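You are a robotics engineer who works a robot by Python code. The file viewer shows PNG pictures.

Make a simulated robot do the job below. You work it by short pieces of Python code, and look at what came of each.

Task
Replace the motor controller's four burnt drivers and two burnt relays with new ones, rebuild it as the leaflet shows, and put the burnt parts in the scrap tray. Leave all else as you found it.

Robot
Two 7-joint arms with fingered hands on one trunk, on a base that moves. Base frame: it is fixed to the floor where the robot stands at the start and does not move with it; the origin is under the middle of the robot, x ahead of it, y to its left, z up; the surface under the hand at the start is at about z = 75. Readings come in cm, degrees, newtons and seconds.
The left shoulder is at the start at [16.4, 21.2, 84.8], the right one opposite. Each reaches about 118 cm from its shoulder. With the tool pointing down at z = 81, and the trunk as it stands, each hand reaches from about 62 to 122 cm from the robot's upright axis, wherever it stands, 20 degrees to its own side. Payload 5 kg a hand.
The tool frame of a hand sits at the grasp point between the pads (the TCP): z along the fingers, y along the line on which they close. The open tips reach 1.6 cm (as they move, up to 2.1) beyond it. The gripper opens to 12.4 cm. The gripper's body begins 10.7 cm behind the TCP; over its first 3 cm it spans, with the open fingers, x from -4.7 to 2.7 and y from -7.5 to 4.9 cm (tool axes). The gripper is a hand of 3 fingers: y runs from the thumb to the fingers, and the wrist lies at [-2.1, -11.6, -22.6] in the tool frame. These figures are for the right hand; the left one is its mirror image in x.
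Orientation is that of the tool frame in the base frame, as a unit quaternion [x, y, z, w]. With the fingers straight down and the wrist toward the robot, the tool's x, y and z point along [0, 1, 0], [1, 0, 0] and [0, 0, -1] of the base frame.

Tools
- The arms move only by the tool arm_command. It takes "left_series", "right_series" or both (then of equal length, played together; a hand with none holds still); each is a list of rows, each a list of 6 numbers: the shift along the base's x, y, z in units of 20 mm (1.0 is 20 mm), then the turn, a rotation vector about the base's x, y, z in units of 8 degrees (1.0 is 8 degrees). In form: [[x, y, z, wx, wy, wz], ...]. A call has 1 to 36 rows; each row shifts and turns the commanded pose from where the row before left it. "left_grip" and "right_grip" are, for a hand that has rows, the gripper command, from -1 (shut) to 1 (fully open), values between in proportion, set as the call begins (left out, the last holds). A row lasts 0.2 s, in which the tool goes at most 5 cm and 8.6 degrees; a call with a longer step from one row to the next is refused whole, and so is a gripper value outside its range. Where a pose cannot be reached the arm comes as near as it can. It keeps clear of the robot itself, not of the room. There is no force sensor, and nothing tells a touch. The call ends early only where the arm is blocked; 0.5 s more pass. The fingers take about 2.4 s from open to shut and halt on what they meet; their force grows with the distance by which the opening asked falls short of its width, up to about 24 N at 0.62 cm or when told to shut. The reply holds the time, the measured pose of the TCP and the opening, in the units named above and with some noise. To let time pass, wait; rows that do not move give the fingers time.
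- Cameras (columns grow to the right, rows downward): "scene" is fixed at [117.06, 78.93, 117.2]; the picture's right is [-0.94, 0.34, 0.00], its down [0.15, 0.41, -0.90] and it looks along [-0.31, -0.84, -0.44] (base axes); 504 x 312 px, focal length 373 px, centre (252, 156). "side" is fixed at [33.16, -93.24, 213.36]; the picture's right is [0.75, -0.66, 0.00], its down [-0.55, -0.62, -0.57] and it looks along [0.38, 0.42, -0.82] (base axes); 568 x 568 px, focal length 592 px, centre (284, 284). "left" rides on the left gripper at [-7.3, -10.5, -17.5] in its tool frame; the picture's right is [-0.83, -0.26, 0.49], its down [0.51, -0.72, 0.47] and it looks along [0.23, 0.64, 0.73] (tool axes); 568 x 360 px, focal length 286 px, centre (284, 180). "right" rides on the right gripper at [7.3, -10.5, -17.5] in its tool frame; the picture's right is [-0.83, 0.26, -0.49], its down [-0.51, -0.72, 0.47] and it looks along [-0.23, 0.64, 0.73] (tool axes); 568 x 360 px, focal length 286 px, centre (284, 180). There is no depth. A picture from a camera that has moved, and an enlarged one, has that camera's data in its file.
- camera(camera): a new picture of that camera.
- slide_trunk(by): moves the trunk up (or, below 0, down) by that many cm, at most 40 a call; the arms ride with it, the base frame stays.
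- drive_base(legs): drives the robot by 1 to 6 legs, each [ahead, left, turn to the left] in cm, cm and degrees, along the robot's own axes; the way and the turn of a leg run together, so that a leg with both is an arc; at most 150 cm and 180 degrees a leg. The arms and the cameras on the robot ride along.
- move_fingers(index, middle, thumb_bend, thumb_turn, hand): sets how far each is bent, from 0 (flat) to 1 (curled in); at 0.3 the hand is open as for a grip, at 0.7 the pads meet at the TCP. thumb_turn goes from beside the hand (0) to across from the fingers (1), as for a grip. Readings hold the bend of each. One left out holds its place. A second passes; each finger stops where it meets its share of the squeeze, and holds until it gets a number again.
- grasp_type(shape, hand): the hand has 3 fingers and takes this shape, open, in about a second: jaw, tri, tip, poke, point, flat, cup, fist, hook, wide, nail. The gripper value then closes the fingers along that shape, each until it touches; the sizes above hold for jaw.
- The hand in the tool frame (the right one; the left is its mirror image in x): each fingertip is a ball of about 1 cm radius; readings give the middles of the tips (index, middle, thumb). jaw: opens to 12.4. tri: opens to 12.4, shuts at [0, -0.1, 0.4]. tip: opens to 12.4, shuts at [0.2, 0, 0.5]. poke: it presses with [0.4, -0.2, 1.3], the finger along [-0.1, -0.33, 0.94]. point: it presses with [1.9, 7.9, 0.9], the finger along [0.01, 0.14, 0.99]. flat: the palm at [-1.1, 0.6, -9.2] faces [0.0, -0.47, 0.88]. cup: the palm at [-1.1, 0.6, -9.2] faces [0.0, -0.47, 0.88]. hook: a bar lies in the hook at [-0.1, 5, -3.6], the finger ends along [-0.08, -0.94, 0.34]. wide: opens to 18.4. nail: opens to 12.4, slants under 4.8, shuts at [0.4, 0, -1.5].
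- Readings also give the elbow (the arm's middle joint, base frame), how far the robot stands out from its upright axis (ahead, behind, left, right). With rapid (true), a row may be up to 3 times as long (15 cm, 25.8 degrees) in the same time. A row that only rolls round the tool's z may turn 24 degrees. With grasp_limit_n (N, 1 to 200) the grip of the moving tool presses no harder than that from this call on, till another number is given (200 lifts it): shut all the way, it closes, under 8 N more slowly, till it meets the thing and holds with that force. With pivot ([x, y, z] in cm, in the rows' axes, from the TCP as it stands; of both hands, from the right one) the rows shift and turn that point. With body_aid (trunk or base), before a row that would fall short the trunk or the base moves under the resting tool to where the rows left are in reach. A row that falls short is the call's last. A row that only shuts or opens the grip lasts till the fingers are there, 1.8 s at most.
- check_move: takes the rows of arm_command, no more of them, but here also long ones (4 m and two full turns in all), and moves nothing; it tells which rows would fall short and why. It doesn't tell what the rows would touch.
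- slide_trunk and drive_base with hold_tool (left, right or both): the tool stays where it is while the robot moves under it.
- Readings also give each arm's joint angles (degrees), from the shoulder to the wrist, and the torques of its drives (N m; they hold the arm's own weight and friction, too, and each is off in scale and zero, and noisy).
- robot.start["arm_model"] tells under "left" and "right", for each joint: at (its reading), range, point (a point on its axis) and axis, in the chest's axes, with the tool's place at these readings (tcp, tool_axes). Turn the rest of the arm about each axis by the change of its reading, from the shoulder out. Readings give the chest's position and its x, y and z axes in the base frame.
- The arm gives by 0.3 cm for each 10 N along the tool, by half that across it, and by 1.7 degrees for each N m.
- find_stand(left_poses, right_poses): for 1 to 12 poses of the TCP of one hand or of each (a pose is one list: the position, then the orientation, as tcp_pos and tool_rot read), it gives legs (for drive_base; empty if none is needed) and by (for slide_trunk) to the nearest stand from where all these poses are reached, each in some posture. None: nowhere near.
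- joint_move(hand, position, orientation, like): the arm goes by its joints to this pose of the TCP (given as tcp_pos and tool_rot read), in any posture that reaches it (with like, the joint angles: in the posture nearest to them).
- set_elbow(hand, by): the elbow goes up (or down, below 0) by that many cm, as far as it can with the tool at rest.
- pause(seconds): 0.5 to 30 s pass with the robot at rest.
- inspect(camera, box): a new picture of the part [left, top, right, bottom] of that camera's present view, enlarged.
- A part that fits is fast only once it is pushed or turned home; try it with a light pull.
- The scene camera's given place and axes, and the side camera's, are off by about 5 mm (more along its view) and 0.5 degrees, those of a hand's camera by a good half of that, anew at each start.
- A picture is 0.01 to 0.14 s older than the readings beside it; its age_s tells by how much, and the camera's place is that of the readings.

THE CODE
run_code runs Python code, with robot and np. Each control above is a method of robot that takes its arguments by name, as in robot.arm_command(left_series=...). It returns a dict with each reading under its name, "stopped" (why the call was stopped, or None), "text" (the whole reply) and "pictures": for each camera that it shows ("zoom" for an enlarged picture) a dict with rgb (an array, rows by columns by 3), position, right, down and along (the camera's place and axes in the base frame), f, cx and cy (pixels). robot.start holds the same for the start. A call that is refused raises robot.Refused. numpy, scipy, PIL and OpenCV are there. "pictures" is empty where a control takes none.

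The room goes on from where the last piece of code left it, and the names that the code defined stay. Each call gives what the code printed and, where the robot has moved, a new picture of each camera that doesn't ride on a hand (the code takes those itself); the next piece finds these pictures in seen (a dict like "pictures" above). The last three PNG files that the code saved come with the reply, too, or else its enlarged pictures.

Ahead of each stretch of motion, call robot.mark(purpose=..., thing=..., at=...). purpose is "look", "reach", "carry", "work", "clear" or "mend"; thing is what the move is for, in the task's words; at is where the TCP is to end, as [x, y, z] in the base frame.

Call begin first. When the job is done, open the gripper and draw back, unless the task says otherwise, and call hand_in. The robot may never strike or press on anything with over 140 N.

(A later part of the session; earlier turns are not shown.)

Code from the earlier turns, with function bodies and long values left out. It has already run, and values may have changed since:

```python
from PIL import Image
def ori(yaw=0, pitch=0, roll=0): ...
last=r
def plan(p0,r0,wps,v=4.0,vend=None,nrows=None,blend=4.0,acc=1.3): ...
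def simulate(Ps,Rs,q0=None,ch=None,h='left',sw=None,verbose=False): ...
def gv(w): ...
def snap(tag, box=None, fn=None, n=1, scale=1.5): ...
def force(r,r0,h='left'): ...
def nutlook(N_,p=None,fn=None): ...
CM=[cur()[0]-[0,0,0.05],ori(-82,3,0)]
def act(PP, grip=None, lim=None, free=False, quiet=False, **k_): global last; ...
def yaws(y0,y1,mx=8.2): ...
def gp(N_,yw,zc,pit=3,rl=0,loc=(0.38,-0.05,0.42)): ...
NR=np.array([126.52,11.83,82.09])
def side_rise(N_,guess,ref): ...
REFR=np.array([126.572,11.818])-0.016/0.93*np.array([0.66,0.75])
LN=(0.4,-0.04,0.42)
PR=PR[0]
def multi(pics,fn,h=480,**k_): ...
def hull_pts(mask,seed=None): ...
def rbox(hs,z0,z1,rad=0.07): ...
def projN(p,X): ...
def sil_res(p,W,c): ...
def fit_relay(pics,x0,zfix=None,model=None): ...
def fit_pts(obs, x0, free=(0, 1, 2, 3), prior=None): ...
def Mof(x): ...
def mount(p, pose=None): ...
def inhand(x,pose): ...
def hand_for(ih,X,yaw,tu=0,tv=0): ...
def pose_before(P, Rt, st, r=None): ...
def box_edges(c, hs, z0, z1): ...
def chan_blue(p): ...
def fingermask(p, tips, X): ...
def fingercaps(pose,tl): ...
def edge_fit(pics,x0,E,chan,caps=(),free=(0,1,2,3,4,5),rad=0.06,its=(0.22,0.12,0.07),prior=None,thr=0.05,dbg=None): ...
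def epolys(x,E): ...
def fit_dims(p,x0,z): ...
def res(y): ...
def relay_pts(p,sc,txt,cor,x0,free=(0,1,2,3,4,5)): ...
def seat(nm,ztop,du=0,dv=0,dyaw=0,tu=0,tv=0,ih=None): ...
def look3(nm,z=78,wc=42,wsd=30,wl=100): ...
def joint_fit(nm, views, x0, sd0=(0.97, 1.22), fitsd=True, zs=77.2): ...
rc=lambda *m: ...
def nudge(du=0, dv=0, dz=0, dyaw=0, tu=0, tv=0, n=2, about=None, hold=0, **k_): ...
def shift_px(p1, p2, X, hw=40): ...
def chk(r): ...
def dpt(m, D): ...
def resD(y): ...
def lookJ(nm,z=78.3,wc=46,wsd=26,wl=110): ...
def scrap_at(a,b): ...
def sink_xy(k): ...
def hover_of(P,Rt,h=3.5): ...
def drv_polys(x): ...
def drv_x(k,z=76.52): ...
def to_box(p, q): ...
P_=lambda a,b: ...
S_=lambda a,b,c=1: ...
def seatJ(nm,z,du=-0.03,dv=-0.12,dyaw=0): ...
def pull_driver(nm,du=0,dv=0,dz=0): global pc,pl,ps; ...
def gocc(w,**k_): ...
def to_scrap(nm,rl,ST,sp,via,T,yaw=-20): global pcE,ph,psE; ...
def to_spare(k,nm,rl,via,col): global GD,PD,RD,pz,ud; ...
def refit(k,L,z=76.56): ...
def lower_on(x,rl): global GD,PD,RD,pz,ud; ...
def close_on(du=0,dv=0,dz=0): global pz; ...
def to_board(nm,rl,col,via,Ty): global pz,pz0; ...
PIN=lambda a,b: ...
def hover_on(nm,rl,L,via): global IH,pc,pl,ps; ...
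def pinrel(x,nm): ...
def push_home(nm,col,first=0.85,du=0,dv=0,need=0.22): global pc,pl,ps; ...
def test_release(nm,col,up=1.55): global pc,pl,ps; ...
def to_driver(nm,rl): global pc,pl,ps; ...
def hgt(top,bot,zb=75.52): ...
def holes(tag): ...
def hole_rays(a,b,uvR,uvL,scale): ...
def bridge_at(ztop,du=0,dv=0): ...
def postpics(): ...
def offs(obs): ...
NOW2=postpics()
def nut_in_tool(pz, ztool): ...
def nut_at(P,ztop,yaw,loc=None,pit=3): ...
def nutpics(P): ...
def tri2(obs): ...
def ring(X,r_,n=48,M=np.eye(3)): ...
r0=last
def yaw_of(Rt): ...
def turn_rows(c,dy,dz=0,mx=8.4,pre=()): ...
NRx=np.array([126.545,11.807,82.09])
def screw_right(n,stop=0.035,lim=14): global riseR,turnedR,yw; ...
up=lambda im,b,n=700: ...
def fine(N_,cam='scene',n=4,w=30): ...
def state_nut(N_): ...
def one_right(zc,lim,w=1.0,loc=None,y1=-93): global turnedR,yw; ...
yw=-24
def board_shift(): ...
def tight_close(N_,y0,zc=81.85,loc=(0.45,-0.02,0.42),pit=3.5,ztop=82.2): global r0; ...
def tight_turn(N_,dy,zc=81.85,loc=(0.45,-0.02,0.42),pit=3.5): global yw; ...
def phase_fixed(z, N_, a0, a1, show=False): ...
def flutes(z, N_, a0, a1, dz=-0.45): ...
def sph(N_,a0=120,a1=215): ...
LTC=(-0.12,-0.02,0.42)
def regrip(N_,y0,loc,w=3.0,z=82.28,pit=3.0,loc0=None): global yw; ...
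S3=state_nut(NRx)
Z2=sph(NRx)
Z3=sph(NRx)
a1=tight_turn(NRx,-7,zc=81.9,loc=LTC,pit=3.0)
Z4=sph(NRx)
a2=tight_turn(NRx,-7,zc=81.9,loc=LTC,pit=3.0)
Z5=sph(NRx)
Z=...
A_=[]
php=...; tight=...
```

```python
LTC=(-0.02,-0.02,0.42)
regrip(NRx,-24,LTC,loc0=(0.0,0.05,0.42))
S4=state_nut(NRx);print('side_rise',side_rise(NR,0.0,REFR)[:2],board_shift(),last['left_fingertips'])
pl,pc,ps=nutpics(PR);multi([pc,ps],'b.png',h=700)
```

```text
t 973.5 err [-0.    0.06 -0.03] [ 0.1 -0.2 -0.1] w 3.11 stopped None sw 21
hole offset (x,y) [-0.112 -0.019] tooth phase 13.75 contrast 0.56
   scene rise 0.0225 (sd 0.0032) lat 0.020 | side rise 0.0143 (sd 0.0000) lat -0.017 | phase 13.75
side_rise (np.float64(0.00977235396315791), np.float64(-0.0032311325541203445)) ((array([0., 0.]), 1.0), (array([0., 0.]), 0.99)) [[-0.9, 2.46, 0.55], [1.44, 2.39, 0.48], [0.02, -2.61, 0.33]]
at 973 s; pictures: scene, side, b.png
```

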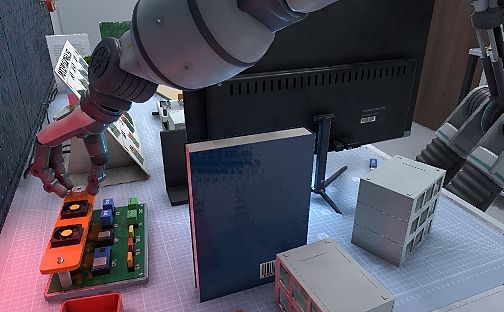

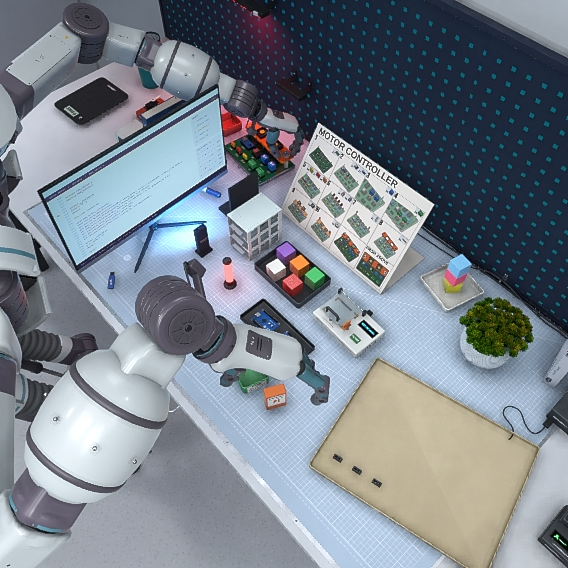

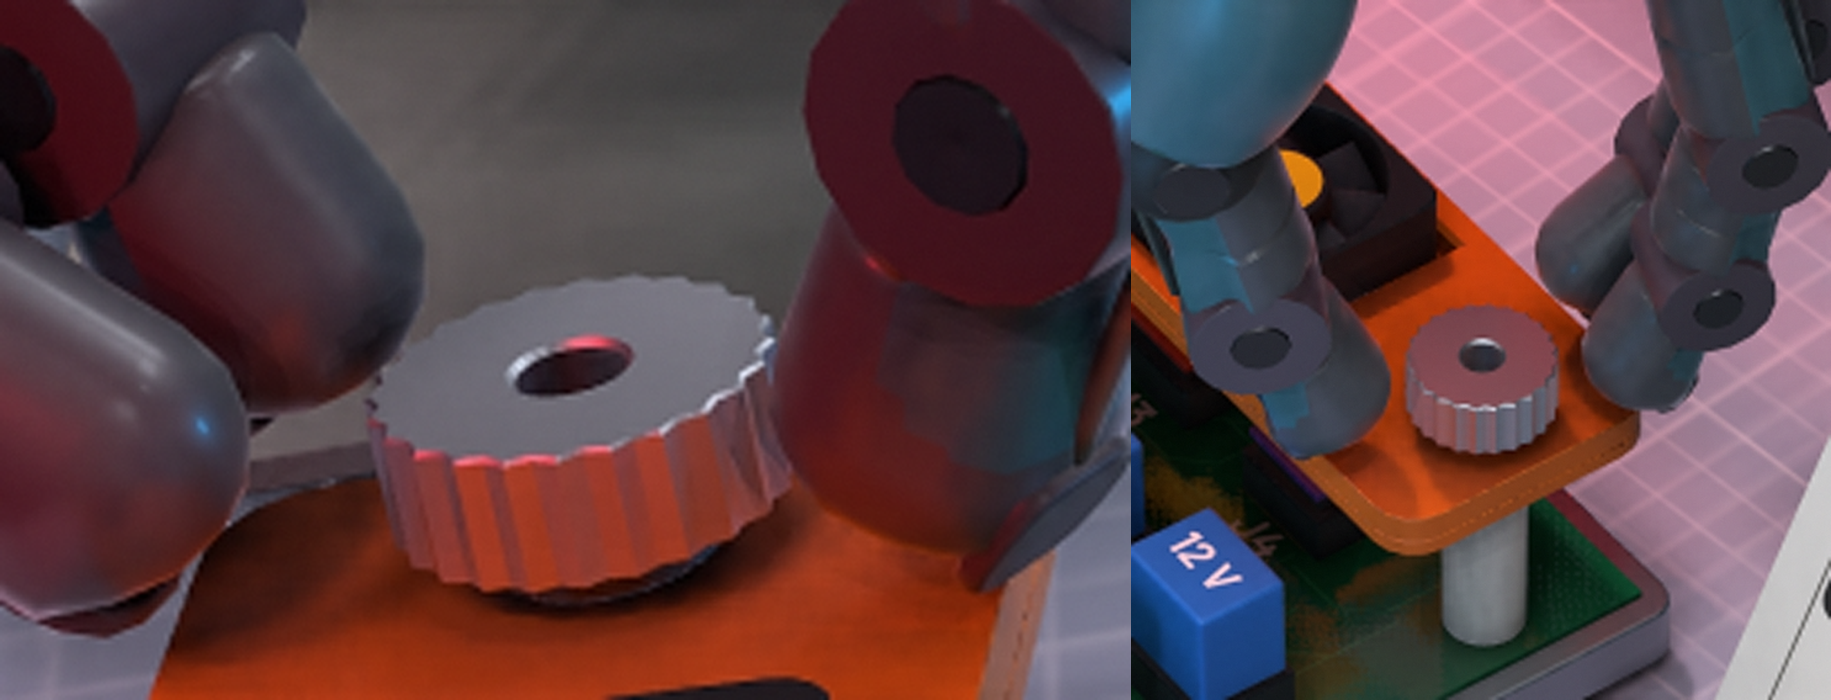

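```python
def tight_run(N_,y0,ls,php,step=-7,zc=81.9,l0=-0.1,bs=board_shift,stall=3):
    global tight
    robot.mark(purpose='work',thing='thumb nut (tighten)',at=[float(x) for x in gp(N_,y0+step*len(ls),zc)[0]])
    tight_close(N_,y0,zc=zc,loc=(l0,-0.02,0.42),pit=3.0);A_=[];ns=0
    for i,l in enumerate(ls):
        a=tight_turn(N_,step,zc=zc,loc=(l,-0.02,0.42),pit=3.0);A_.append(a[1]);d=(php-a[2]+2.5)%15-2.5;php=a[2];tight+=d;print('   nut turned',d,'total',tight,'yaw',yw)
        tx=last['left_fingertips'][2][0];ns=ns+1 if (d<1.3 and i>=3) else 0
        if tx<-0.85 or tx>0.3 or np.hypot(*force(last,r0)[:2])>14 or np.abs(bs()[0][0]).max()>0.1 or ns>=stall:break
    Image.fromarray(np.hstack(A_[-4:])).save('n.png');return php
php=tight_run(NRx,-24,[-0.1,-0.08,0.0,0.06,0.1,0.1,0.1],13.75)
```

```text
t 974.7 err [0.02 0.03 0.23] [-0.   0.  -0.2] w 1.97 stopped None sw 21
  bend [0.65, 0.68, 0.62, 1.0] ang [-47.  26. 152.] rad [1.99 2.23 2.12] z [82.1  82.22 82.19] nut in tool [-0.13 -0.02] thumb x 0.0
  F [-3.4  1.6  0.5]
   t 975.4 err [0.01 0.04 0.26] [0.1 0.  0.1] w 1.54 stopped None sw 22
  bend [0.65, 0.7, 0.63, 1.0] ang [-50.  22. 150.] rad [1.9  2.08 1.98] z [82.1  82.33 82.25] nut in tool [-0.13 -0.01] thumb x -0.18
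  F [-1.8 -0.9 -0.9] [[-0.76, 1.78, 0.57], [1.52, 1.27, 0.32], [-0.18, -1.98, 0.23]] tq [-0.07, 0.88, 0.03] board ((array([0., 0.]), 1.0), (array([0., 0.]), 1.0))
hole offset (x,y) [-0.092 -0.035] tooth phase 13.25 contrast 0.35
   nut turned 0.5 total 45.5 yaw -31
   t 976.1 err [0.06 0.01 0.21] [-0.1  0.   0.1] w 1.54 stopped None sw 23
  bend [0.64, 0.7, 0.63, 1.0] ang [-55.  17. 148.] rad [1.93 2.02 1.87] z [82.14 82.37 82.13] nut in tool [-0.12 -0.06] thumb x -0.32
  F [-3.  -1.3 -0.3] [[-0.69, 1.78, 0.49], [1.53, 1.12, 0.22], [-0.32, -1.92, 0.3]] tq [0.25, 0.85, 0.01] board ((array([0., 0.]), 0.99), (array([0., 0.]), 0.99))
hole offset (x,y) [ 0.012 -0.   ] tooth phase 12.5 contrast 0.37
   nut turned 0.75 total 46.25 yaw -38
   t 976.9 err [0.15 0.08 0.2 ] [ 0.2 -0.   0.3] w 1.59 stopped None sw 20
  bend [0.64, 0.7, 0.63, 1.0] ang [-61.  14. 135.] rad [2.08 2.07 1.87] z [82.09 82.27 82.13] nut in tool [-0.16 -0.07] thumb x -0.15
  F [-3.1 -2.1  3.4] [[-0.74, 1.93, 0.53], [1.61, 1.02, 0.31], [-0.15, -1.93, 0.29]] tq [0.48, 1.28, 0.32] board ((array([0., 0.]), 0.99), (array([0., 0.]), 0.99))
hole offset (x,y) [-0.031  0.027] tooth phase 12.25 contrast 0.43
   nut turned 0.25 total 46.5 yaw -45
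   t 977.4 err [0.13 0.14 0.19] [ 0.1 -0.1  0.2] w 1.43 stopped None sw 16
  bend [0.65, 0.7, 0.64, 1.0] ang [-79.  10. 130.] rad [2.02 2.05 1.83] z [82.08 82.19 82.13] nut in tool [-0.13  0.01] thumb x -0.19
  F [-3.4 -3.8  1.2] [[-1.05, 1.8, 0.52], [1.67, 0.98, 0.38], [-0.19, -1.82, 0.29]] tq [0.85, 1.05, 0.07] board ((array([0., 0.]), 0.99), (array([0., 0.]), 0.99))
hole offset (x,y) [-0.112  0.027] tooth phase 11.5 contrast 0.40
   nut turned 0.75 total 47.25 yaw -52
   t 978.0 err [0.2  0.16 0.19] [ 0.2 -0.3  0.5] w 1.42 stopped None sw 12
  bend [0.64, 0.7, 0.64, 1.0] ang [-85.   4. 126.] rad [2.   2.07 1.86] z [82.08 82.19 82.1 ] nut in tool [-0.16  0.01] thumb x -0.3
  F [-6.6 -1.7  2.6] [[-1.05, 1.8, 0.52], [1.67, 0.98, 0.38], [-0.3, -1.84, 0.31]] tq [0.99, 0.01, 0.04] board ((array([0., 0.]), 0.99), (array([0., 0.]), 0.99))
hole offset (x,y) [-0.012 -0.096] tooth phase 9.75 contrast 0.40
   nut turned 1.75 total 49.0 yaw -59
   t 978.7 err [0.1  0.27 0.1 ] [-0.2 -0.2  0.8] w 1.51 stopped None sw 9
  bend [0.64, 0.7, 0.63, 1.0] ang [-91.   1. 121.] rad [1.85 1.94 2.03] z [82.05 82.1  82.14] nut in tool [-0.1   0.19] thumb x -0.33
  F [-8.7 -4.7  2.9] [[-0.92, 1.84, 0.48], [1.67, 0.98, 0.38], [-0.33, -1.82, 0.17]] tq [1.81, -0.34, 0.17] board ((array([0., 0.]), 0.99), (array([-0.04,  0.  ]), 0.99))
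hole offset (x,y) [-0.015  0.065] tooth phase 5.25 contrast 0.38
   nut turned 4.5 total 53.5 yaw -66
   t 979.4 err [0.15 0.23 0.12] [-0.1 -0.   0.7] w 1.48 stopped None sw 8
  bend [0.64, 0.7, 0.63, 1.0] ang [-100.   -7.  110.] rad [1.87 1.96 2.04] z [82.06 82.11 82.04] nut in tool [-0.11  0.16] thumb x -0.21
  F [-9.8 -3.2  3.4] [[-0.99, 1.8, 0.48], [1.67, 0.98, 0.38], [-0.21, -1.88, 0.3]] tq [1.76, -0.89, 0.17] board ((array([0., 0.]), 0.99), (array([-0.04,  0.  ]), 0.99))
hole offset (x,y) [-0.192 -0.023] tooth phase 13.5 contrast 0.35
   nut turned 6.75 total 60.25 yaw -73
at 979 s; pictures: scene, side, n.png
```

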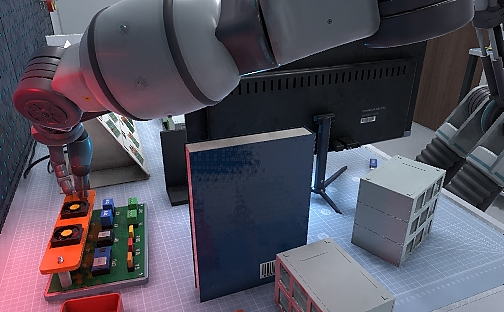

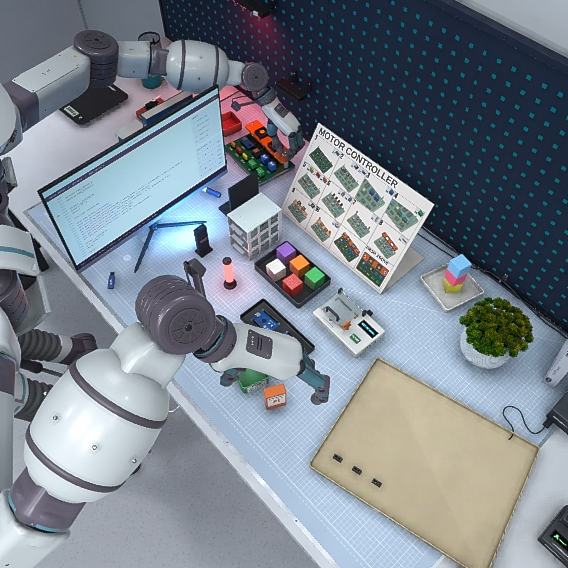

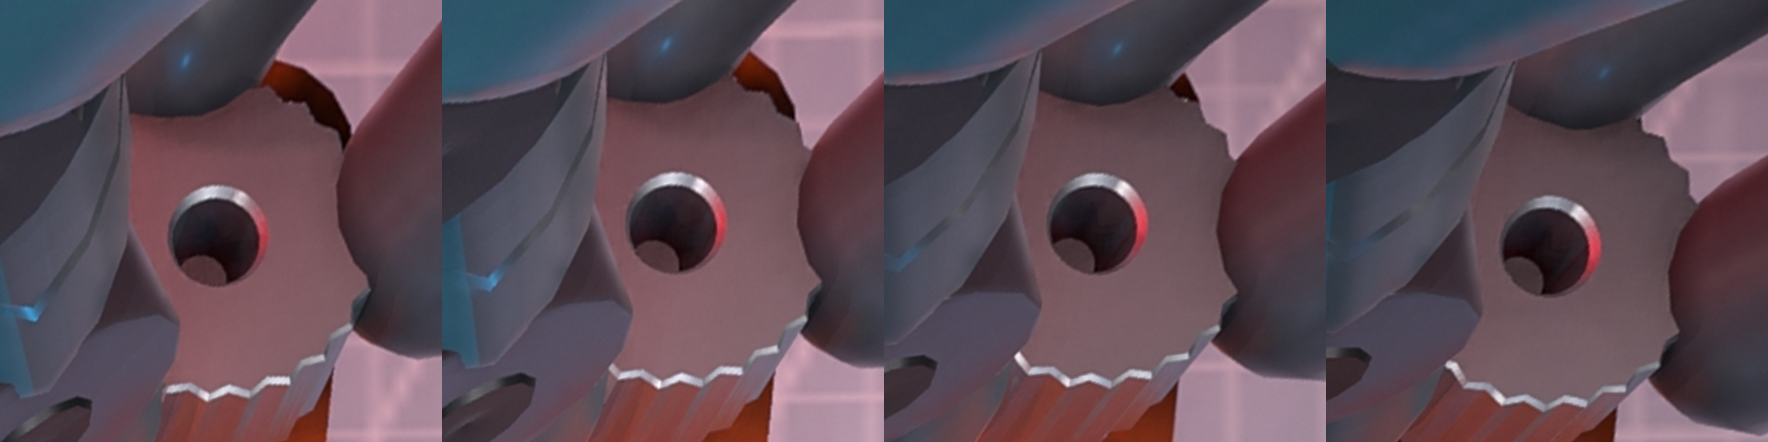

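```python
def tight_more(N_,ls,php,step=-7,zc=81.9,bs=board_shift):
    global tight
    A_=[]
    for l in ls:
        a=tight_turn(N_,step,zc=zc,loc=(l,-0.02,0.42),pit=3.0);A_.append(a[1]);d=(php-a[2]+2.5)%15-2.5;php=a[2];tight+=d;print('   nut turned',d,'total',tight,'yaw',yw)
        tx=last['left_fingertips'][2][0]
        if tx<-0.85 or tx>0.3 or np.hypot(*force(last,r0)[:2])>15 or np.abs(bs()[0][0]).max()>0.1:break
    Image.fromarray(np.hstack(A_[-4:])).save('n.png');return php
php=tight_more(NRx,[0.14,0.18,0.2],php,step=-6.6)
```

```text
t 980.3 err [0.44 0.04 0.12] [-0.3 -0.4  0.3] w 1.09 stopped None sw 6
  bend [0.65, 0.71, 0.64, 1.0] ang [-93. -12.  53.] rad [1.77 2.03 2.06] z [82.08 82.21 82.32] nut in tool [-0.3  -0.06] thumb x 1.22
  F [-14.9  -0.6   4.2] [[-0.72, 1.65, 0.45], [1.57, 0.72, 0.28], [1.22, -1.43, 0.04]] tq [1.92, -2.24, 0.45] board ((array([0., 0.]), 0.99), (array([-0.07,  0.  ]), 0.99))
hole offset (x,y) [-0.05  -0.077] tooth phase 11.75 contrast 0.48
   nut turned 1.75 total 62.0 yaw -79.6
at 980 s; pictures: scene, side, n.png
```

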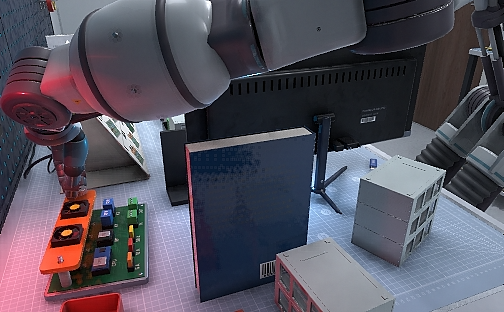

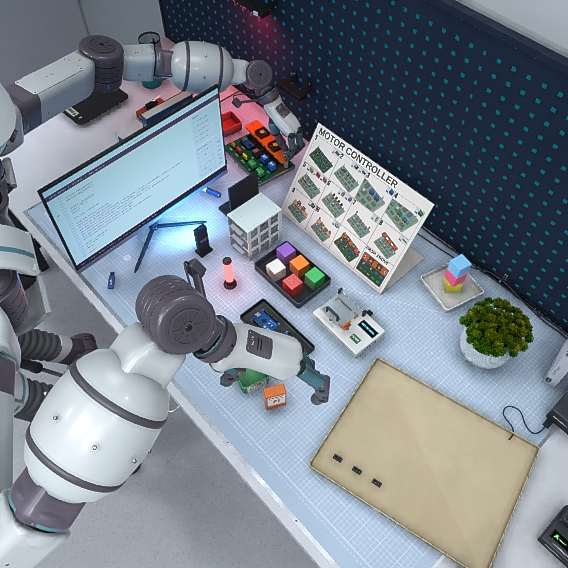

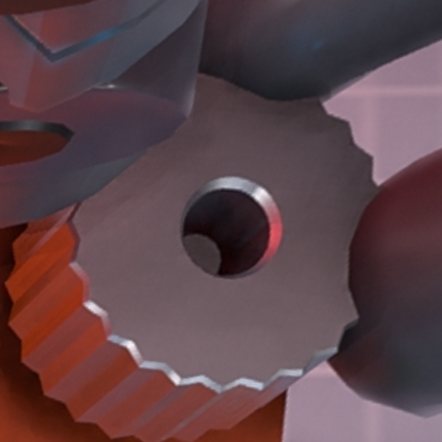

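```python
LTC=(0.05,-0.02,0.42)
regrip(NRx,-24,LTC,loc0=(0.0,0.05,0.42))
S5=state_nut(NRx);print('side_rise',side_rise(NR,0.0,REFR)[:2],board_shift(),last['left_fingertips'])
pl,pc,ps=nutpics(PR);multi([pc,ps],'b.png',h=700);NOW=postpics();multi([NOW2[0],NOW[0]],'a.png',h=450)
```

```text
t 982.8 err [ 0.04  0.04 -0.05] [ 0.3 -0.   0.2] w 3.14 stopped None sw 22
hole offset (x,y) [-0.046 -0.054] tooth phase 12.25 contrast 0.49
   scene rise 0.0220 (sd 0.0031) lat -0.015 | side rise -0.0152 (sd 0.0000) lat 0.001 | phase 12.25
side_rise (np.float64(-0.022472837115979156), np.float64(0.012448201592844526)) ((array([0., 0.]), 0.99), (array([-0.07,  0.  ]), 0.99)) [[-0.93, 2.49, 0.46], [1.61, 2.6, 0.53], [0.02, -2.53, 0.3]]
at 983 s; pictures: scene, side, b.png, a.png
```

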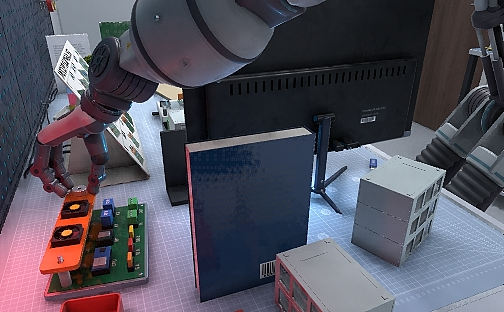

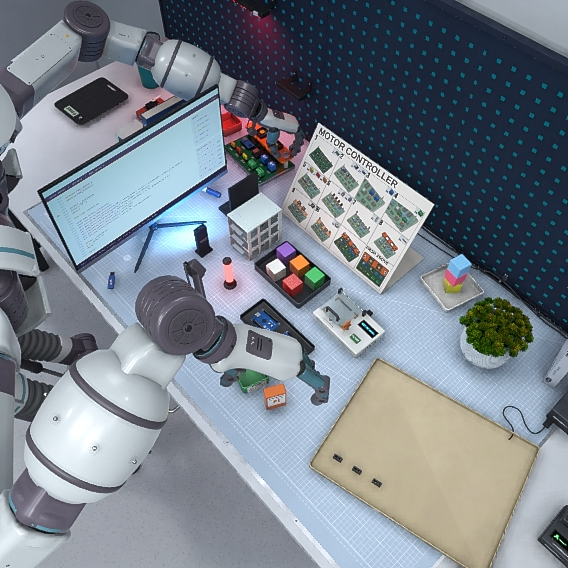

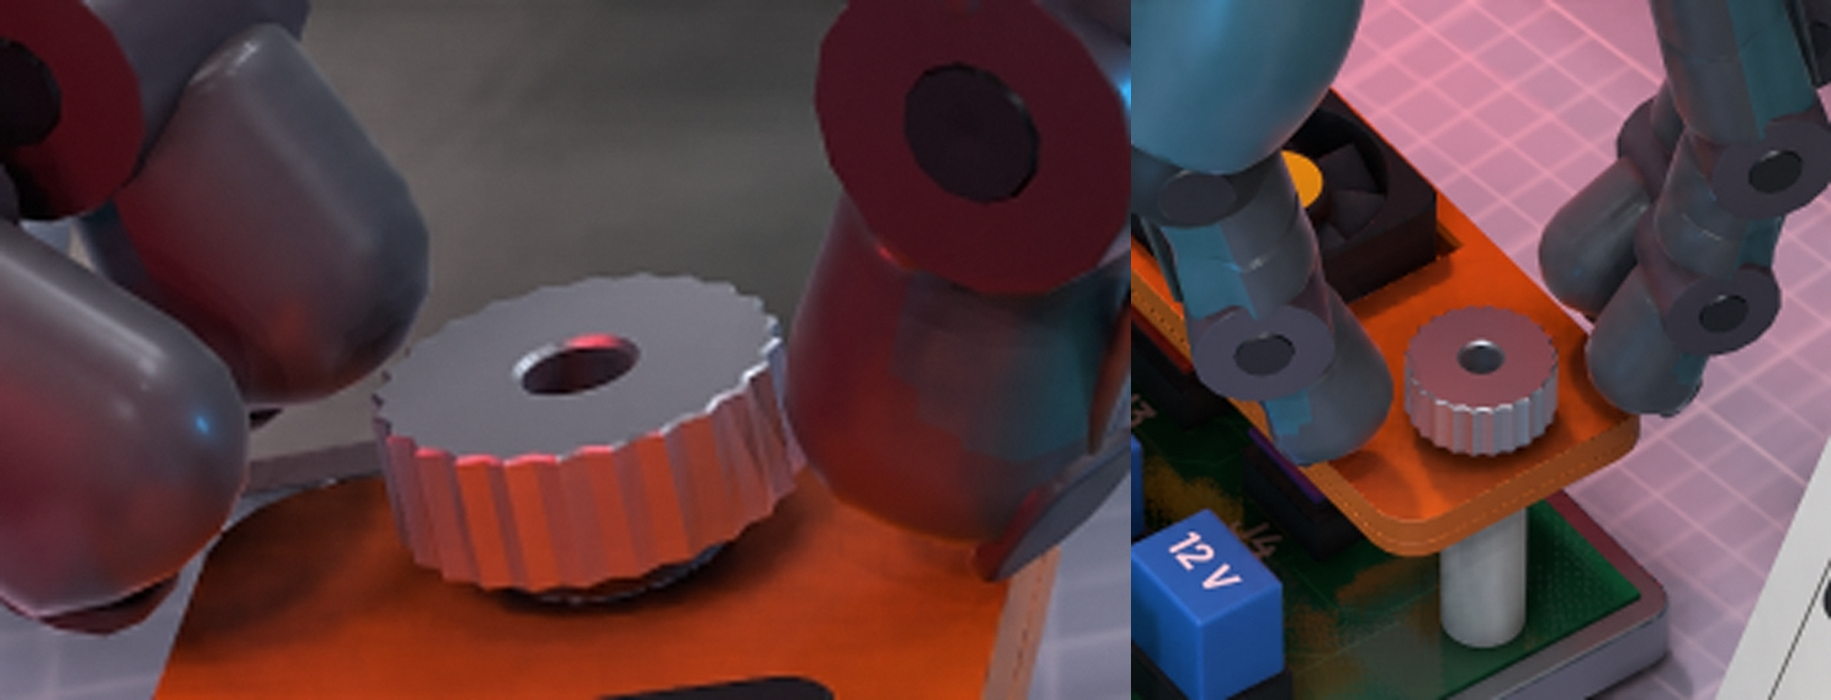

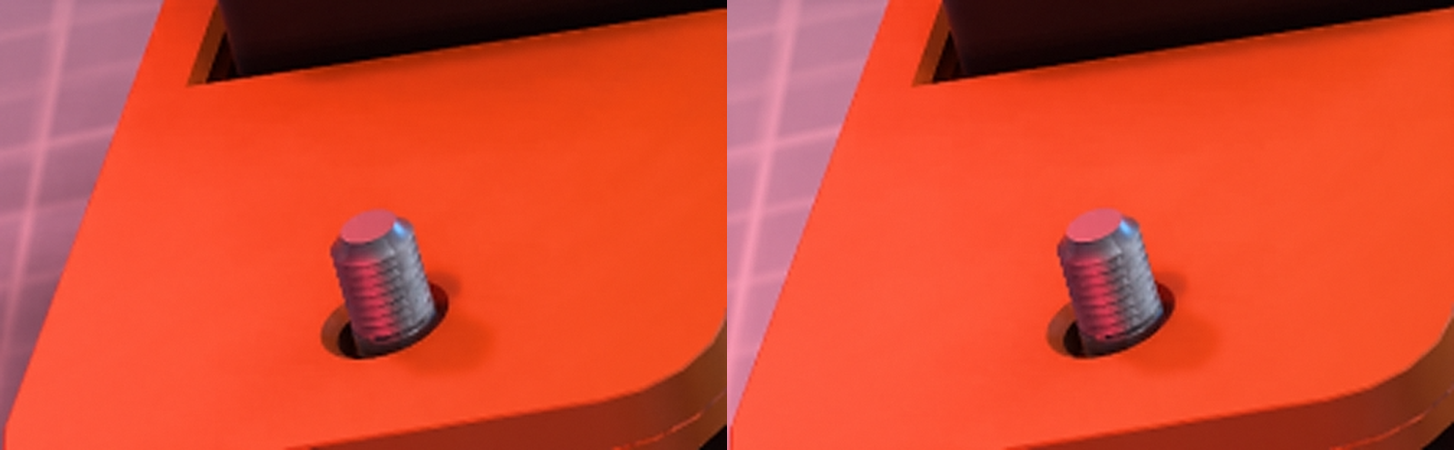

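```python
robot.mark(purpose='work',thing='right thumb nut (tighten)',at=[float(x) for x in gp(NRx,-80,81.9)[0]])
tight_close(NRx,-24,zc=81.9,loc=(0.05,-0.02,0.42),pit=3.0)
a=tight_turn(NRx,-20,zc=81.9,loc=(0.1,-0.02,0.42),pit=3.0);php=12.25;d=(php-a[2]+2.5)%15-2.5;php=a[2];tight+=d;print('turned',d)
php=tight_more(NRx,[0.17,0.22,0.24,0.24],php)
```

```text
t 984.0 err [-0.1  -0.04  0.22] [ 0.3  0.1 -0.1] w 1.65 stopped None sw 22
  bend [0.65, 0.68, 0.64, 1.0] ang [-56.  23. 159.] rad [1.94 1.96 1.89] z [82.13 82.2  82.21] nut in tool [0.13 0.06] thumb x 0.03
  F [ 3.4 -0.7 -4.3]
   t 985.0 err [0.14 0.09 0.07] [0.  0.3 0.2] w 1.47 stopped None sw 22
  bend [0.64, 0.7, 0.64, 1.0] ang [-64.  10. 149.] rad [1.98 2.04 1.75] z [82.03 82.14 81.98] nut in tool [-0.06 -0.05] thumb x -0.45
  F [-0.9 -2.5 -1.9] [[-0.75, 1.81, 0.45], [1.58, 1.16, 0.3], [-0.45, -1.76, 0.33]] tq [0.37, 0.7, 0.11] board ((array([0., 0.]), 0.99), (array([-0.07,  0.  ]), 0.99))
hole offset (x,y) [-0.004  0.012] tooth phase 11.75 contrast 0.29
turned 0.5
   t 985.7 err [-0.03  0.15  0.15] [0.2 0.  0.3] w 1.53 stopped None sw 18
  bend [0.67, 0.68, 0.64, 1.0] ang [-88.   3. 140.] rad [1.79 1.89 1.96] z [82.17 82.13 82.04] nut in tool [0.1  0.12] thumb x -0.27
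  F [ 1.9 -2.5 -0.2] [[-0.98, 1.55, 0.38], [1.63, 1.23, 0.4], [-0.27, -1.81, 0.34]] tq [0.58, 1.53, 0.04] board ((array([0., 0.]), 0.99), (array([-0.07,  0.  ]), 0.99))
hole offset (x,y) [-0.092  0.038] tooth phase 10.5 contrast 0.38
   nut turned 1.25 total 63.75 yaw -51
   t 986.4 err [-0.03  0.17  0.16] [ 0.3 -0.1  0.3] w 1.4 stopped None sw 14
  bend [0.66, 0.68, 0.65, 1.0] ang [-94.  -7. 140.] rad [1.78 1.94 2.  ] z [82.06 82.17 82.06] nut in tool [0.15 0.14] thumb x -0.44
  F [ 0.3 -1.   1.6] [[-0.9, 1.57, 0.49], [1.64, 1.38, 0.39], [-0.44, -1.77, 0.33]] tq [0.5, 1.29, 0.0] board ((array([0., 0.]), 0.99), (array([-0.07,  0.  ]), 0.99))
hole offset (x,y) [0.05  0.108] tooth phase 10.25 contrast 0.34
   nut turned 0.25 total 64.0 yaw -58
   t 987.1 err [-0.03  0.16  0.19] [-0.2 -0.1  0.4] w 1.38 stopped None sw 10
  bend [0.66, 0.67, 0.65, 1.0] ang [-102.  -16.  133.] rad [1.8  1.96 1.89] z [82.11 82.18 82.15] nut in tool [0.19 0.14] thumb x -0.39
  F [-1.4 -0.9 -0.1] [[-0.9, 1.57, 0.49], [1.66, 1.45, 0.41], [-0.39, -1.65, 0.27]] tq [0.6, 0.71, 0.01] board ((array([0., 0.]), 0.99), (array([-0.07,  0.  ]), 0.99))
hole offset (x,y) [-0.142 -0.069] tooth phase 7.75 contrast 0.30
   nut turned 2.5 total 66.5 yaw -65
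   t 987.7 err [-0.41 -0.12  0.16] [-0.1  0.2  0.2] w 1.37 stopped None sw 9
  bend [0.7, 0.65, 0.65, 1.0] ang [-131.  -43.  134.] rad [1.98 1.96 1.89] z [82.23 82.08 82.09] nut in tool [ 0.67 -0.01] thumb x -0.15
  F [5.9 0.6 2.7] [[-1.03, 1.02, 0.31], [1.62, 1.7, 0.48], [-0.15, -1.71, 0.3]] tq [0.04, 2.52, -0.34] board ((array([0., 0.]), 0.99), (array([-0.07,  0.  ]), 0.99))
hole offset (x,y) [-0.15   0.015] tooth phase 7.25 contrast 0.20
   nut turned 0.5 total 67.0 yaw -72
at 988 s; pictures: scene, side, n.png
```

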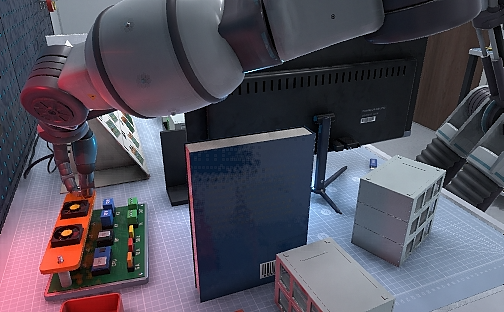

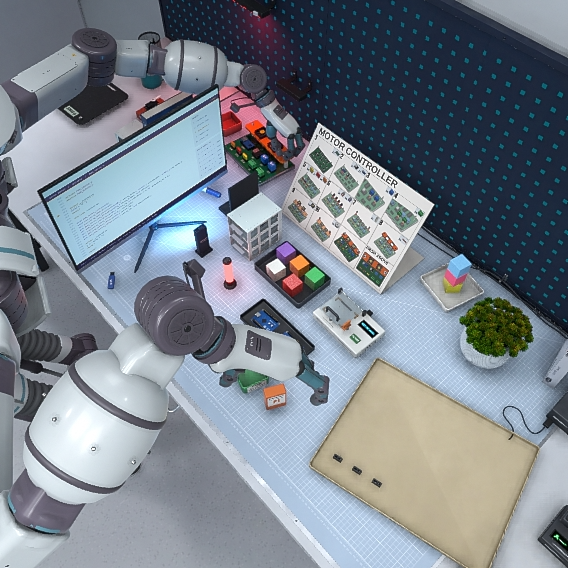

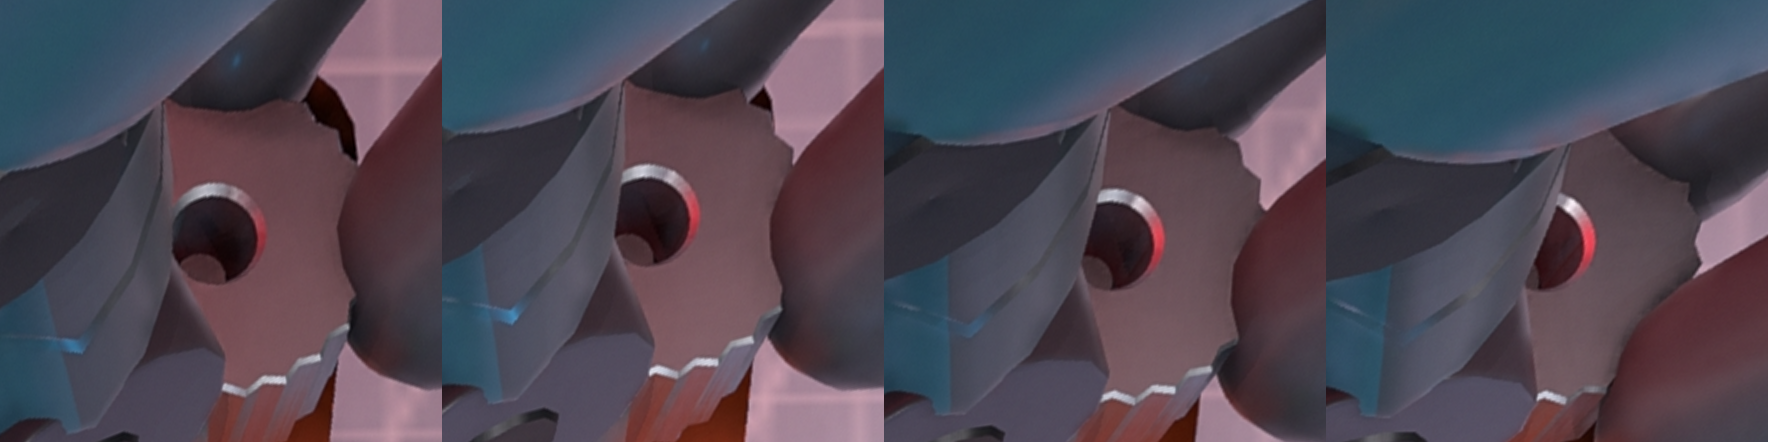

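```python
NRx=np.array([126.51,11.80,82.09]);LTC=(-0.12,-0.02,0.42)
regrip(NRx,-24,LTC,loc0=(0.4,0.05,0.42));php=nutlook(NRx)[2];print(php)
robot.mark(purpose='work',thing='right thumb nut (tighten)',at=[float(x) for x in gp(NRx,-80,81.9)[0]])
tight_close(NRx,-24,zc=81.88,loc=LTC,pit=3.0)
a=tight_turn(NRx,-20,zc=81.88,loc=(-0.06,-0.02,0.42),pit=3.0);d=(php-a[2]+2.5)%15-2.5;php=a[2];tight+=d;print('turned',d)
php=tight_more(NRx,[0.03,0.06,0.06,0.05,0.04],php,zc=81.88)
```

```text
t 989.9 err [0.12 0.14 0.04] [-0.1  0.1  0.1] w 3.09 stopped None sw 24
hole offset (x,y) [ 0.031 -0.023] tooth phase 8.5 contrast 0.61
8.5
   t 991.1 err [ 0.03 -0.    0.15] [ 0.1  0.2 -0.1] w 1.59 stopped None sw 24
  bend [0.64, 0.68, 0.64, 1.0] ang [-48.  28. 151.] rad [2.04 2.19 1.93] z [82.1  82.13 82.17] nut in tool [-0.13 -0.05] thumb x 0.02
  F [ 2.2 -2.  -4. ]
   t 992.2 err [-0.02  0.25  0.15] [ 0.1 -0.3  0.2] w 1.3 stopped None sw 23
  bend [0.64, 0.7, 0.65, 1.0] ang [-62.  22. 145.] rad [1.82 2.05 1.95] z [82.05 82.09 82.05] nut in tool [-0.23  0.17] thumb x -0.53
  F [ 1.7 -4.5 -2.8] [[-0.78, 1.89, 0.5], [1.65, 1.0, 0.42], [-0.53, -1.76, 0.3]] tq [0.42, 1.39, 0.09] board ((array([0., 0.]), 0.99), (array([-0.07,  0.  ]), 0.99))
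hole offset (x,y) [-0.192  0.012] tooth phase 8.0 contrast 0.31
turned 0.5
   t 992.8 err [0.07 0.35 0.13] [ 0.4 -0.1  0.4] w 1.35 stopped None sw 19
  bend [0.64, 0.7, 0.65, 1.0] ang [-68.  18. 138.] rad [1.77 2.07 1.99] z [82.02 82.2  82.04] nut in tool [-0.25  0.21] thumb x -0.53
  F [ 0.1 -4.7 -3.4] [[-0.78, 1.89, 0.5], [1.68, 0.97, 0.29], [-0.53, -1.76, 0.3]] tq [0.66, 0.96, 0.08] board ((array([0., 0.]), 0.99), (array([-0.07,  0.  ]), 0.99))
hole offset (x,y) [-0.085  0.054] tooth phase 7.75 contrast 0.35
   nut turned 0.25 total 67.75 yaw -51
   t 993.5 err [0.19 0.42 0.13] [0.1 0.1 0.9] w 1.41 stopped None sw 14
  bend [0.63, 0.71, 0.65, 1.0] ang [-73.  13. 129.] rad [1.85 2.07 2.  ] z [82.02 82.2  82.04] nut in tool [-0.33  0.23] thumb x -0.53
  F [-3.2 -4.7 -0.5] [[-0.85, 2.0, 0.51], [1.61, 0.95, 0.28], [-0.53, -1.76, 0.3]] tq [1.14, 0.5, 0.0] board ((array([0., 0.]), 0.99), (array([-0.07,  0.  ]), 0.99))
hole offset (x,y) [-0.077 -0.046] tooth phase 5.5 contrast 0.38
   nut turned 2.25 total 70.0 yaw -58
   t 994.2 err [0.6  0.02 0.11] [ 0.  -0.3  0.1] w 1.23 stopped None sw 12
  bend [0.66, 0.71, 0.66, 1.0] ang [-78.  -5.  41.] rad [1.9  2.32 2.  ] z [82.02 82.06 82.53] nut in tool [-0.49 -0.25] thumb x 1.44
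  F [-13.9  -0.5   1.9] [[-0.93, 1.6, 0.47], [1.51, 0.93, 0.41], [1.44, -0.76, -0.16]] tq [1.63, -2.11, 0.56] board ((array([0., 0.]), 0.98), (array([-0.07,  0.  ]), 0.99))
hole offset (x,y) [-0.158  0.042] tooth phase 2.5 contrast 0.45
   nut turned 3.0 total 73.0 yaw -65
at 994 s; pictures: scene, side, n.png
```

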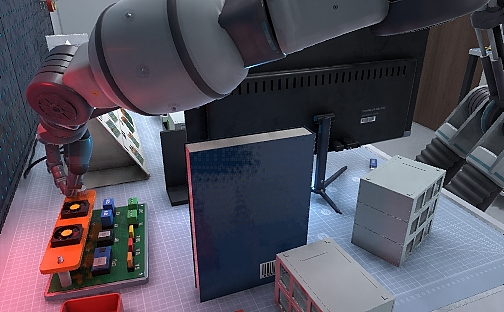

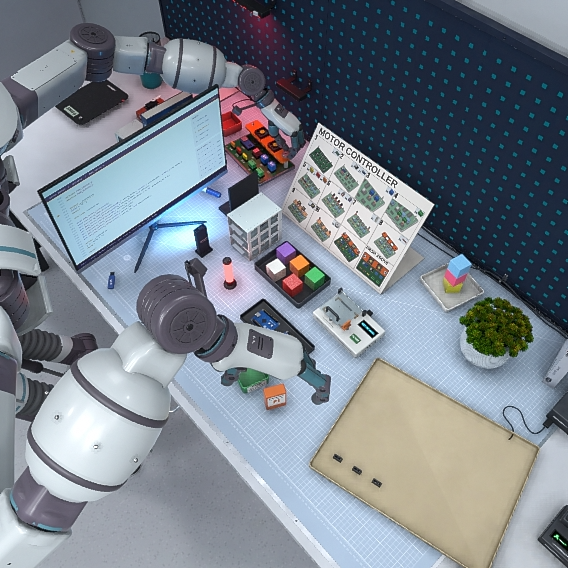

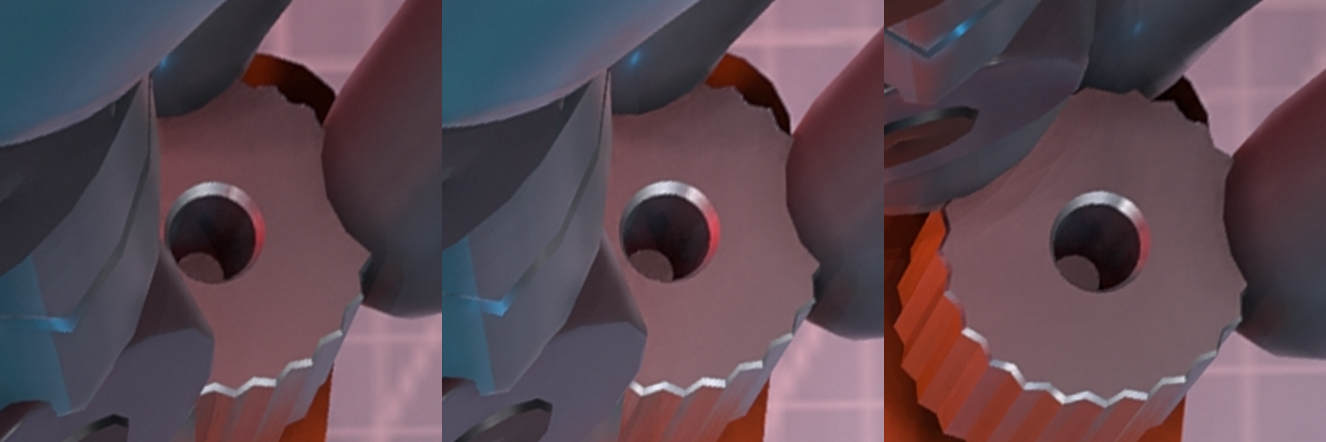

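```python
N2=np.array([126.8,64.94,76.36]);YP=0
G2=gp(N2,YP,76.3,loc=LN)
w_=[(CM[0]+[0,0,3.6],CM[1]),(np.array([126.4,23,86.8]),ori(-38,3,0)),(np.array([126.7,38,86.8]),ori(-10,3,0)),(np.array([126.8,56,85.5]),ori(-2,3,0)),(G2[0]+[0,-1.0,6.5],G2[1]),(G2[0]+[0,0,3.0],G2[1])]
rows,Ps,Rs=plan(CM[0],CM[1],w_,v=4.0,vend=0.5,blend=3)
print(simulate(Ps,Rs,verbose=True));print(robot.check_move(left_series=rows)['text'])
```

```text
1 [126.455  11.776  83.681] [ 106.   49. -100.   67.  120.  -39.  -46.] 0.0 12 [(4.9, 'lamp1', 'hand'), (5.3, 'monitor', 'cam')]
2 [126.452  12.324  85.662] [ 108.   50. -101.   68.  119.  -39.  -44.] 0.0 11 [(4.8, 'lamp1', 'hand'), (5.3, 'monitor', 'cam')]
3 [126.438  15.152  86.171] [ 111.   53. -104.   72.  115.  -35.  -34.] 0.0 14 [(3.8, 'lamp1', 'hand'), (5.0, 'monitor', 'cam')]
4 [126.423  18.366  86.429] [ 113.   56. -109.   76.  109.  -31.  -22.] 0.0 16 [(3.4, 'lamp1', 'hand'), (5.2, 'monitor', 'cam')]
5 [126.41   21.604  86.677] [ 116.   59. -113.   78.  101.  -29.   -9.] 0.0 18 [(3.2, 'lamp1', 'hand'), (5.9, 'monitor', 'cam')]
6 [126.445  25.168  86.796] [ 118.   61. -115.   80.   93.  -27.    4.] 0.0 19 [(3.0, 'lamp1', 'hand'), (7.2, 'monitor', 'cam')]
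7 [126.52   29.024  86.8  ] [ 119.   64. -117.   82.   85.  -28.   16.] 0.0 20 [(3.2, 'lamp1', 'hand'), (6.4, 'book', 'wrist')]
8 [126.598  32.889  86.8  ] [ 120.   66. -117.   82.   77.  -29.   26.] 0.0 20 [(5.4, 'lamp1', 'hand'), (5.9, 'book', 'hand')]
9 [126.671  36.754  86.781] [ 120.   68. -117.   83.   71.  -31.   35.] 0.0 19 [(4.7, 'book', 'cam'), (8.4, 'wall', 'hand')]
10 [126.714  40.614  86.61 ] [ 120.   70. -117.   81.   71.  -31.   36.] 0.0 20 [(3.6, 'book', 'cam'), (8.4, 'wall', 'hand')]
11 [126.736  44.47   86.333] [ 120.   72. -118.   79.   74.  -30.   32.] 0.0 20 [(3.3, 'book', 'cam'), (8.3, 'wall', 'hand')]
12 [126.757  48.326  86.054] [ 119.   73. -118.   77.   77.  -29.   29.] 0.0 20 [(3.8, 'book', 'cam'), (8.3, 'wall', 'hand')]
13 [126.779  52.182  85.776] [ 118.   74. -117.   74.   81.  -28.   24.] 0.0 21 [(5.8, 'book', 'cam'), (8.3, 'wall', 'hand')]
14 [126.798  56.007  85.33 ] [ 117.   75. -117.   70.   86.  -27.   19.] 0.0 22 [(8.2, 'redbox', 'thumb'), (8.3, 'wall', 'hand')]
15 [126.809  59.593  84.414] [ 115.   75. -116.   66.   93.  -26.   12.] 0.0 23 [(7.4, 'redbox', 'thumb'), (8.3, 'wall', 'hand')]
16 [126.815  62.447  83.487] [ 112.   75. -114.   62.   99.  -25.    5.] 0.0 24 [(6.6, 'redbox', 'thumb'), (8.3, 'wall', 'hand')]
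17 [126.818  63.839  82.018] [ 109.   74. -113.   59.  104.  -24.    1.] 0.0 26 [(5.4, 'redbox', 'thumb'), (7.3, 'mug', 'hand')]
18 [126.818  64.307  80.538] [ 107.   73. -112.   57.  107.  -23.   -2.] 0.0 27 [(4.3, 'redbox', 'thumb'), (6.5, 'mug', 'hand')]
19 [126.818  64.54   79.722] [ 105.   73. -112.   56.  109.  -22.   -4.] 0.0 27 [(3.8, 'redbox', 'thumb'), (6.1, 'mug', 'hand')]
(array([ 105.416,   72.61 , -111.794,   56.354,  108.865,  -22.285,   -3.815]), ((3.0, 'lamp1', 'hand'), 6, 0.0), 0.0)
every row is in reach
left fingertips at the last pose, as now bent (base frame): [[128.4, 63.7, 79.3], [127.7, 66.1, 79.4], [126.0, 66.0, 79.8]]
at 994 s; pictures: scene, side
```

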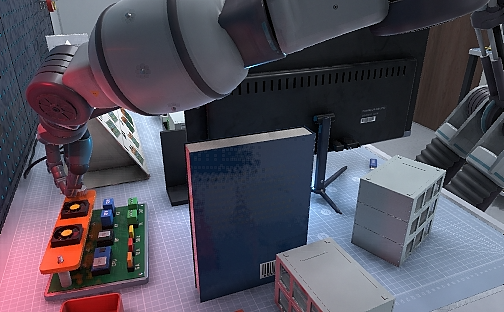

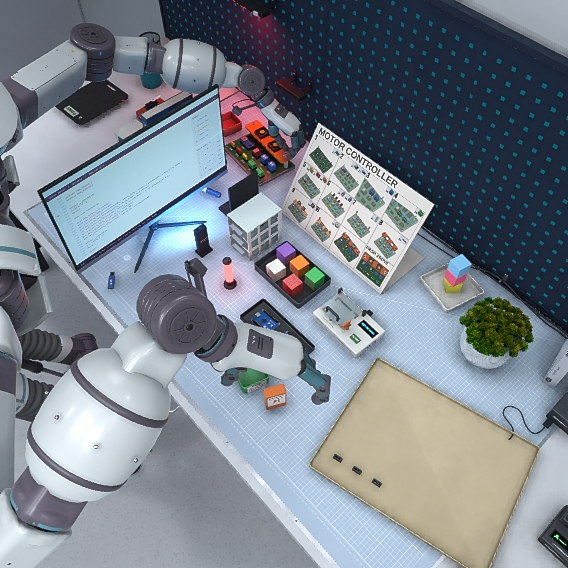

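```python
robot.mark(purpose='reach',thing='second thumb nut',at=list(map(float,G2[0].round(1))))
HV2=G2[0]+G2[1].apply([-1.0,-1.5,-3.3])
A0=(CM[0]+[0,0,0.3],CM[1])
w_=[(CM[0]+[0,0,3.6],CM[1]),(np.array([126.4,23,86.8]),ori(-38,3,0)),(np.array([126.7,38,86.8]),ori(-10,3,0)),(np.array([126.4,55,85.5]),ori(-2,3,0)),(HV2+[0.3,-1.0,3.0],G2[1]),(HV2,G2[1])]
rows,Ps,Rs=plan(A0[0],A0[1],w_,v=4.0,vend=0.5,blend=3)
q_,c_,e_=simulate(Ps,Rs);print(c_,e_);assert c_[0][0]>2
PP=[(CM[0]+[0,0,0.1],CM[1]),(CM[0]+[0,0,0.2],CM[1]),A0]+list(zip(Ps[1:],[Rs[i] for i in range(1,len(Ps))]))
r=chk(act(PP,grip=gv(3.3),lim=10,free=True))
p=snap('n2_hover',fn='l.png',scale=2)
pz,im,ph=nutlook(N2,fn='n.png')
```

```text
((2.8, 'redbox', 'thumb'), 18, 0.0) 0.0
t 998.8 stopped None | tcp [125.12  63.6   79.8 ] yaw -0.4 z [ 0.05   0.004 -0.999] | w 3.16 q [108.1, 74.5, -115.2, 61.3, 102.7, -21.2, 2.7] sw 28 [(2.6, 'redbox', 'thumb'), (6.9, 'mug', 'hand')]
   tips [[-0.8, 2.64, 0.45], [1.47, 2.56, 0.55], [0.03, -2.66, 0.34]] tq [25.57, 4.24, 13.3, -2.74, 0.05, 1.0, 0.36] base [31.65, 6.82, -17.9] chest [36.22, 5.4, 126.7]
   t 998.8 err [-0.03  0.06 -0.14] [ 0.3  0.2 -0.4] w 3.16 stopped None sw 28
hole offset (x,y) [ 0.112 -0.1  ] tooth phase 5.0 contrast 0.46
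at 999 s; pictures: scene, side, l.png, n.png
```

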